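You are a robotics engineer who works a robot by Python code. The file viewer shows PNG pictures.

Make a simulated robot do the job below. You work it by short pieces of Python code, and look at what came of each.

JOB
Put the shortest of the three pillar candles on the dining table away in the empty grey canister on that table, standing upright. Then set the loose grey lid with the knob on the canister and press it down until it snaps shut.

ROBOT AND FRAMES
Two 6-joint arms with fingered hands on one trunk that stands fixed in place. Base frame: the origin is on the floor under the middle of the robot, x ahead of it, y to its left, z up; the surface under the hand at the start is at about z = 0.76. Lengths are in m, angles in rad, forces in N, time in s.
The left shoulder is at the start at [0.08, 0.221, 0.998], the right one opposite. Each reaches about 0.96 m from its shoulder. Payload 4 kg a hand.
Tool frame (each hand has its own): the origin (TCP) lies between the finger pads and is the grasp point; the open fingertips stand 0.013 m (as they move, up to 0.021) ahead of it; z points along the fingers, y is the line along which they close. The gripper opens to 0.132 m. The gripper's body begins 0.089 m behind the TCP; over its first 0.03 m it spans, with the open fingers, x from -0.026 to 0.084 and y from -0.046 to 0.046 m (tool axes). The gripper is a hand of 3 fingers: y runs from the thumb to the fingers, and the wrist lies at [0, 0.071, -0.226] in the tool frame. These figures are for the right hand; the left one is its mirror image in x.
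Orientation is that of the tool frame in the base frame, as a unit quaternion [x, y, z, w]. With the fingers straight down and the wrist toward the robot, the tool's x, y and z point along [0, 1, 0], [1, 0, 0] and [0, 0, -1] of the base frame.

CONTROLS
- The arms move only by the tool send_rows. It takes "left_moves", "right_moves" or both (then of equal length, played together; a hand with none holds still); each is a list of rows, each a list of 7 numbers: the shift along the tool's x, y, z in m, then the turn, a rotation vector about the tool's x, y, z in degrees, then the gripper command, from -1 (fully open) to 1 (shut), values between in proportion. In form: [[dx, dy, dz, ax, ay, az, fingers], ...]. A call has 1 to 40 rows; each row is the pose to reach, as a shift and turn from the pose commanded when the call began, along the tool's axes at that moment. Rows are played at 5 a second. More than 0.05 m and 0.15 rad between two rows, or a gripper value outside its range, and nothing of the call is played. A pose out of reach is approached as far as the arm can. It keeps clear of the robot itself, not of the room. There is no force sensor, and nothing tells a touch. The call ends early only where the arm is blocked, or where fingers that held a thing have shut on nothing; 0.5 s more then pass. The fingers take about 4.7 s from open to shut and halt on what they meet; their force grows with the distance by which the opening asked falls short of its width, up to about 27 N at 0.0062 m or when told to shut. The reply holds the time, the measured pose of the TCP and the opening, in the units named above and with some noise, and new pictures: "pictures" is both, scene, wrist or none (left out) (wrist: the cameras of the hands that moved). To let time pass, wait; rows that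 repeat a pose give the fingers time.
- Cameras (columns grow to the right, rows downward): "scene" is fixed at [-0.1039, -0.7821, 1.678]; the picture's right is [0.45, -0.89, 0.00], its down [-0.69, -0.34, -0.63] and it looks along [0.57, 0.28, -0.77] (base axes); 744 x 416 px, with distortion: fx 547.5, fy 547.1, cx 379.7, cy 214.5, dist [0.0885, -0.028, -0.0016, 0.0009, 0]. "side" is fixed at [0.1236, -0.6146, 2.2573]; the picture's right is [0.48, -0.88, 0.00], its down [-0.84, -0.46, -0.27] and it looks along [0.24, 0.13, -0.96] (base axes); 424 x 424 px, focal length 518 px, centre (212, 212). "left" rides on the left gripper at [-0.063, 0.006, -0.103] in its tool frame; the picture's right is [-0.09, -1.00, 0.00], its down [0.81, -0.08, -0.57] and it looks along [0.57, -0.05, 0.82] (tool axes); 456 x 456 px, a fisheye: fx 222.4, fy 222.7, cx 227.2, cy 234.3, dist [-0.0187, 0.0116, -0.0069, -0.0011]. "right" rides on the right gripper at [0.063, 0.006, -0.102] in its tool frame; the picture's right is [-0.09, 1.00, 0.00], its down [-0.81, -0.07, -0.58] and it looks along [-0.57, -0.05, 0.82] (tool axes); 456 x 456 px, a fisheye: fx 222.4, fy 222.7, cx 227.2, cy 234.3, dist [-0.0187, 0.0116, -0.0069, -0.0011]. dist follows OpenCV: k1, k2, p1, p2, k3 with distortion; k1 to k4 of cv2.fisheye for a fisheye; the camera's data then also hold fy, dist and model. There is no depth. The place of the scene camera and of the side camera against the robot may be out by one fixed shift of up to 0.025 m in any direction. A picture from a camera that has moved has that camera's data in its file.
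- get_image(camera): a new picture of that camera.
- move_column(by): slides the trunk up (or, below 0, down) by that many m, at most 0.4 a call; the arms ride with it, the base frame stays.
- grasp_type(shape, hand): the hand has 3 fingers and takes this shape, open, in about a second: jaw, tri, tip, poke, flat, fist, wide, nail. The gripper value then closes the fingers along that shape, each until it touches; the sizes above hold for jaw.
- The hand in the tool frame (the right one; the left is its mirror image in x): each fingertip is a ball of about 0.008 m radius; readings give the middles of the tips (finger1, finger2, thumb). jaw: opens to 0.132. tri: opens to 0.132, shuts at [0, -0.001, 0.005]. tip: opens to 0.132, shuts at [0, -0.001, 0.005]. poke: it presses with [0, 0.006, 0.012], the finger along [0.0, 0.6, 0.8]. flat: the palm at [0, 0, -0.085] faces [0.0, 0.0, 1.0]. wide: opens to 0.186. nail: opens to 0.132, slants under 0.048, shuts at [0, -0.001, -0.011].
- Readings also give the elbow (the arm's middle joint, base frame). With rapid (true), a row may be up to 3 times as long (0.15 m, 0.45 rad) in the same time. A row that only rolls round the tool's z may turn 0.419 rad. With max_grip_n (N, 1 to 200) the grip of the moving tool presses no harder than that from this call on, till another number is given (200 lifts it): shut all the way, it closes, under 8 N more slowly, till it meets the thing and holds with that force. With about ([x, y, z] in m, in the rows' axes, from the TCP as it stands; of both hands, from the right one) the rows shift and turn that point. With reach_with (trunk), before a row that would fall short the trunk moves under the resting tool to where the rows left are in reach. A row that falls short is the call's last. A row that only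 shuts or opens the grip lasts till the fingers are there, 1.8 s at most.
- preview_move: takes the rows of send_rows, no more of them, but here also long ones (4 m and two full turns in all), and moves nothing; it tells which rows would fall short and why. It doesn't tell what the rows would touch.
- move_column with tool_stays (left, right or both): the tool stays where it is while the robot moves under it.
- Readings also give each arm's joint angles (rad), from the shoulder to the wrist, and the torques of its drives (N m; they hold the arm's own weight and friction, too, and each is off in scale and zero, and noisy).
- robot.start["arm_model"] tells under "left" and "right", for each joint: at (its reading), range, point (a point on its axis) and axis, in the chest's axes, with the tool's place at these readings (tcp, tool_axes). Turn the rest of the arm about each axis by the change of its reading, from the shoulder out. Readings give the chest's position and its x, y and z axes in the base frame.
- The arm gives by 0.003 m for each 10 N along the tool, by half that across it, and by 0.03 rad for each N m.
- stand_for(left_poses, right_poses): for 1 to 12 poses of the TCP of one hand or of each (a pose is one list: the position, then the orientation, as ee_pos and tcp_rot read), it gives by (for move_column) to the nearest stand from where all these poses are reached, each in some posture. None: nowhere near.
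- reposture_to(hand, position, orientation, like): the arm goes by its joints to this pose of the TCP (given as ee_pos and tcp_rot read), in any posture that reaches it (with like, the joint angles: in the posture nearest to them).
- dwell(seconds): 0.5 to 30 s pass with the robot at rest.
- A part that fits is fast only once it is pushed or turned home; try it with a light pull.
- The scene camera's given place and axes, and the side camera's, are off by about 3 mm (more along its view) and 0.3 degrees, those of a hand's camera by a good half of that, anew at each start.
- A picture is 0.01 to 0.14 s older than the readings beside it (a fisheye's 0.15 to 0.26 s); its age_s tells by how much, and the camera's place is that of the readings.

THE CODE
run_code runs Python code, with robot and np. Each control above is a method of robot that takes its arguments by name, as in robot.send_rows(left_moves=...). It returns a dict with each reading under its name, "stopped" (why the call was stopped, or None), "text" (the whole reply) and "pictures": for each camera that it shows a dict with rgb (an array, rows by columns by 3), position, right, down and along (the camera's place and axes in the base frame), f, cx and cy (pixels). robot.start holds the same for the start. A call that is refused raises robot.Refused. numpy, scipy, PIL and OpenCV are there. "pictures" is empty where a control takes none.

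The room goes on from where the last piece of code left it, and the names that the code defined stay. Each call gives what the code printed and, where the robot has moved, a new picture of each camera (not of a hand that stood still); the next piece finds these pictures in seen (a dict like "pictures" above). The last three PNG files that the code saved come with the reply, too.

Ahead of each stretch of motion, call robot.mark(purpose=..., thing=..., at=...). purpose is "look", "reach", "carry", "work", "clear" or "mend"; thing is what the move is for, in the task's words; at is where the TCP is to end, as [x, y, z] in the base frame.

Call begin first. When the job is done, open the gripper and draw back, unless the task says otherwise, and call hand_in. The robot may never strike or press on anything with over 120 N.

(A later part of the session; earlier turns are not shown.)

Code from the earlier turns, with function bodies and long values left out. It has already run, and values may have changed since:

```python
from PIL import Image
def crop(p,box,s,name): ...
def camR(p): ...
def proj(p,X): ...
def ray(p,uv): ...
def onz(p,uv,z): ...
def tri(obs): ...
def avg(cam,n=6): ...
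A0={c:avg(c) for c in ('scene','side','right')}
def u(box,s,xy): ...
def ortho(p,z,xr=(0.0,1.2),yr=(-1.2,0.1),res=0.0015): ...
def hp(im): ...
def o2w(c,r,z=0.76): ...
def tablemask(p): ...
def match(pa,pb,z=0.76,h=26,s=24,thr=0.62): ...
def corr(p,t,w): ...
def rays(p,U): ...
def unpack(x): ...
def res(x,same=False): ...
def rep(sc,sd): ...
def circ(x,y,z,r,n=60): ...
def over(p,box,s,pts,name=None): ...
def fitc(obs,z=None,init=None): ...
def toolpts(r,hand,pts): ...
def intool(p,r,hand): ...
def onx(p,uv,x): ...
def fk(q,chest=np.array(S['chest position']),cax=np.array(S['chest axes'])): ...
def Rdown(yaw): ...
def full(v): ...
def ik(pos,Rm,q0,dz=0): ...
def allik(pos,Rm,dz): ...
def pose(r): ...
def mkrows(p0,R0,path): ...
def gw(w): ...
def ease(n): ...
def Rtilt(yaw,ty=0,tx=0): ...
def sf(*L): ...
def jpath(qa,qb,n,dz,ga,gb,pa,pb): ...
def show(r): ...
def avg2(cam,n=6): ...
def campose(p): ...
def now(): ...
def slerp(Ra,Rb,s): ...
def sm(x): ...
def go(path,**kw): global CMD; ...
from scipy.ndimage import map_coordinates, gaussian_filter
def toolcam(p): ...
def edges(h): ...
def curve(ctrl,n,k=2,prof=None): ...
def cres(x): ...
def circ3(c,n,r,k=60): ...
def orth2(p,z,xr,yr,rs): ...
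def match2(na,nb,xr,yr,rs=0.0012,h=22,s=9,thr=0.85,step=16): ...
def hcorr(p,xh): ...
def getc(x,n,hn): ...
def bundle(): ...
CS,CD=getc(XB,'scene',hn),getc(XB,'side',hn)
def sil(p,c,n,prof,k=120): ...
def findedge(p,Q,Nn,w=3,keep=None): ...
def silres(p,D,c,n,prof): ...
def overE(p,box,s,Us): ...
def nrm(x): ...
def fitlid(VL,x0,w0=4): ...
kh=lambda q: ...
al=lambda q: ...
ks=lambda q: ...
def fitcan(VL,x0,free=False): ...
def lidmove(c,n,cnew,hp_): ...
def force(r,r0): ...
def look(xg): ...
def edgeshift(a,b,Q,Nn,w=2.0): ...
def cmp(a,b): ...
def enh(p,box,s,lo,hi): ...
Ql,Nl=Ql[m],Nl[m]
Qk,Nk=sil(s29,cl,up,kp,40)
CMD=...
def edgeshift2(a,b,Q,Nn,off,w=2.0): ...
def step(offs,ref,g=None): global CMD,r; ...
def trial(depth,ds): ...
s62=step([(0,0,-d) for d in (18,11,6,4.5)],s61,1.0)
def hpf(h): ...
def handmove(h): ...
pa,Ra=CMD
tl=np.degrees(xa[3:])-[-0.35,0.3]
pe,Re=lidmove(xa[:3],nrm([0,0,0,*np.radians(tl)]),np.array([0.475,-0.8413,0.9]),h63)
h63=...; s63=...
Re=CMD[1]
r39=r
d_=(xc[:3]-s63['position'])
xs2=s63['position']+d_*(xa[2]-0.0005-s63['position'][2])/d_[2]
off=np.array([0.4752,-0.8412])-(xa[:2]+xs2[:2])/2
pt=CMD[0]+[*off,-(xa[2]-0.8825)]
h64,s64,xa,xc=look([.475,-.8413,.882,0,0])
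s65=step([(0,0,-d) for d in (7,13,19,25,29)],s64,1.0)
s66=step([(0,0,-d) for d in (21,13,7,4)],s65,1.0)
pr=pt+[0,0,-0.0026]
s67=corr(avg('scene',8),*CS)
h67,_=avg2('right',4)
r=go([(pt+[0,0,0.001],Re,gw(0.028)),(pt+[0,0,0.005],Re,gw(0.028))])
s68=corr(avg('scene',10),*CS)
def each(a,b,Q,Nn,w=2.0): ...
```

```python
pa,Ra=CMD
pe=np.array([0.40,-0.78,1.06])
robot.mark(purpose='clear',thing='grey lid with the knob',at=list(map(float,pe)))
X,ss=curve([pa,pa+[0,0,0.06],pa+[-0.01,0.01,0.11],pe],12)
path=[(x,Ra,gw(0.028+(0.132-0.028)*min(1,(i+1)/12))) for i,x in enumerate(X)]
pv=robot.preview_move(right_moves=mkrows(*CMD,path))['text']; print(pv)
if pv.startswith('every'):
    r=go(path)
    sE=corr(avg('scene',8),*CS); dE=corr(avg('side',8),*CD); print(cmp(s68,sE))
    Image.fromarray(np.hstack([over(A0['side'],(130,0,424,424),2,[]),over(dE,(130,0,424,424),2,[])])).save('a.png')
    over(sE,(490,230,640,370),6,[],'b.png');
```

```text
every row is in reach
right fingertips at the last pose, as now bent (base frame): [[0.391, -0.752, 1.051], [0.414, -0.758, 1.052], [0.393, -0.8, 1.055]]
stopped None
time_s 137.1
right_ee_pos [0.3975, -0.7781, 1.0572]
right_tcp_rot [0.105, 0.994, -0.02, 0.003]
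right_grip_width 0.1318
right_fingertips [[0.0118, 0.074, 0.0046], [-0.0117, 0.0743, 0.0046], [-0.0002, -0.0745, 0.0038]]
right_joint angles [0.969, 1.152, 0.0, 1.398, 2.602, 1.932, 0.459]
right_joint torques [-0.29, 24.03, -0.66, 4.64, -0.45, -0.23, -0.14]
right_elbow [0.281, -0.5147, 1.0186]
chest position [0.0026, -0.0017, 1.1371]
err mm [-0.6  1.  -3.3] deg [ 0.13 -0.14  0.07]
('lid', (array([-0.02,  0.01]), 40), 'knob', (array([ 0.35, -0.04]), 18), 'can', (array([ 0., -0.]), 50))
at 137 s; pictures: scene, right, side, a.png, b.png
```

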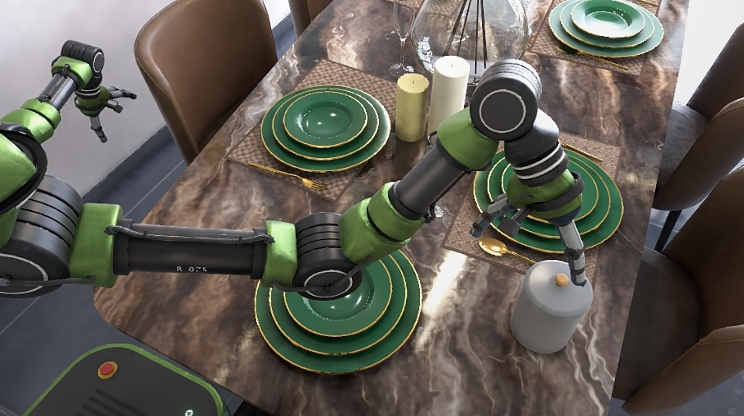

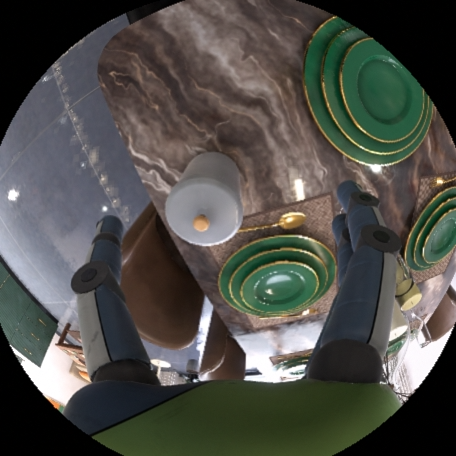

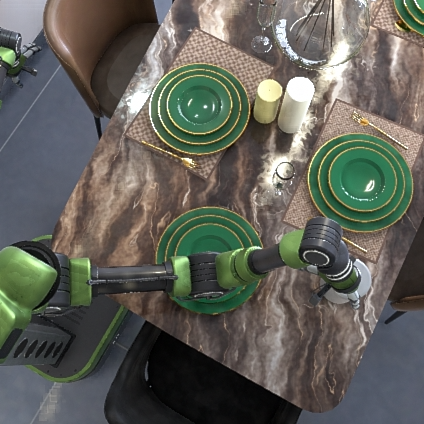

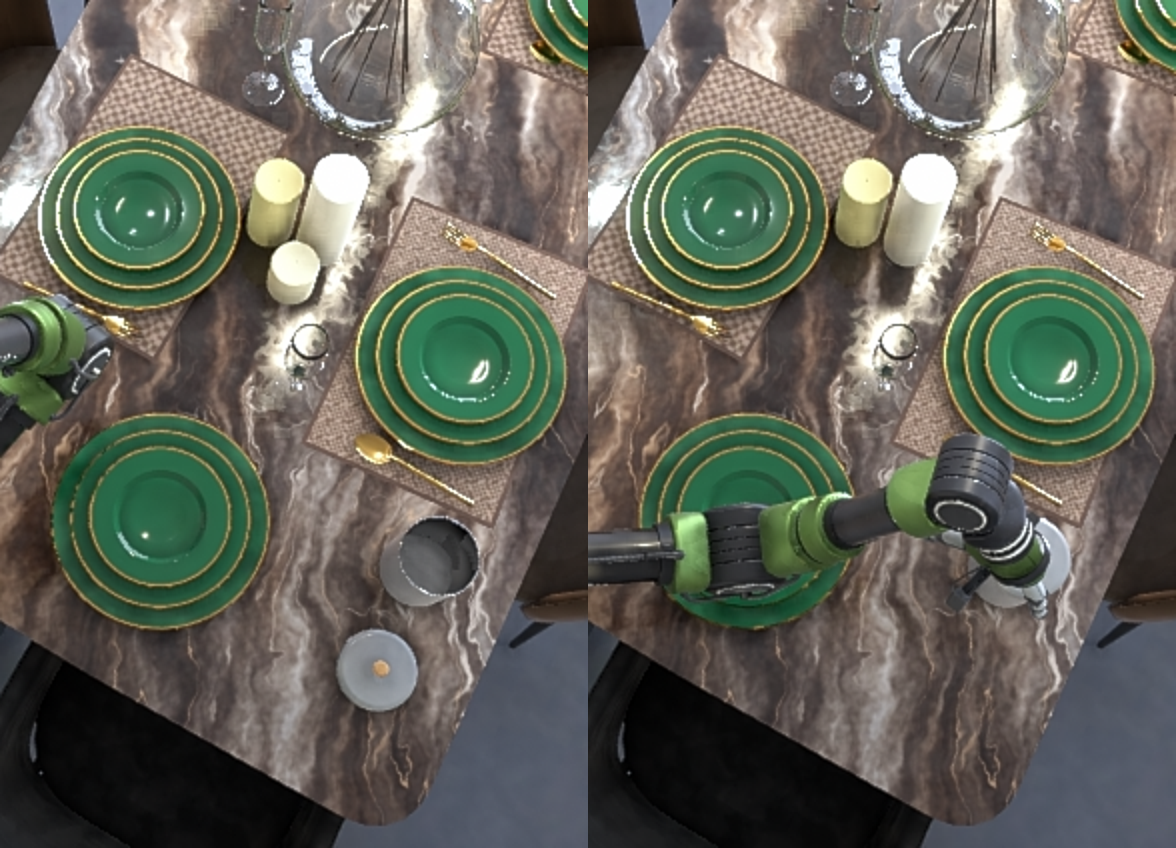

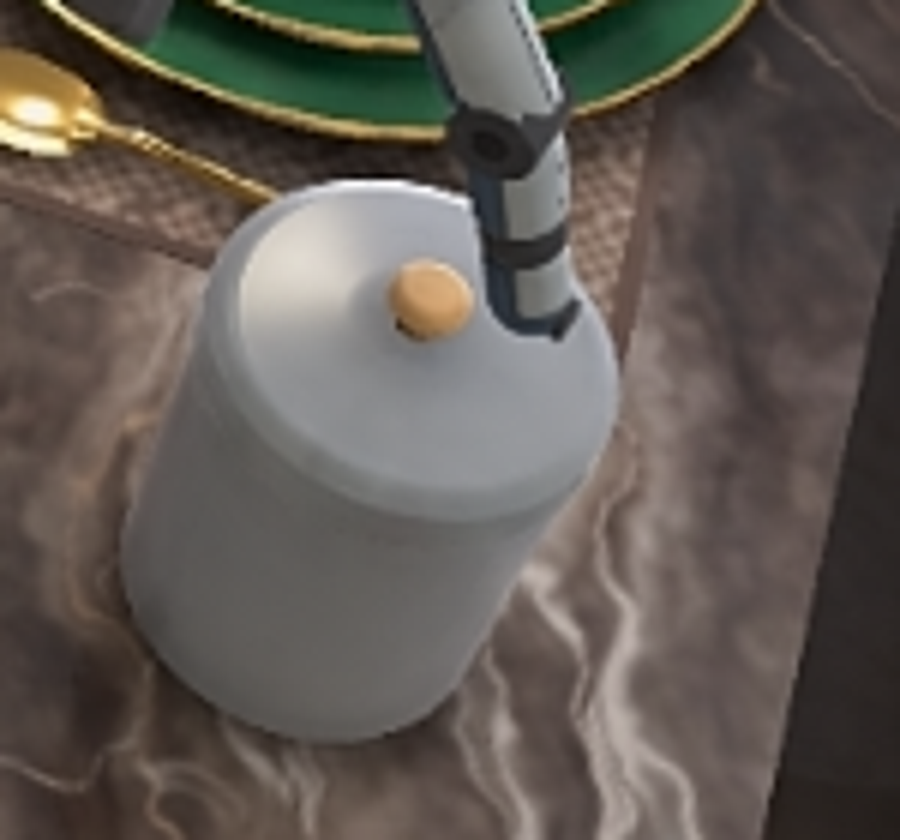

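Request:
hand_in()

```text
Handed in.
```

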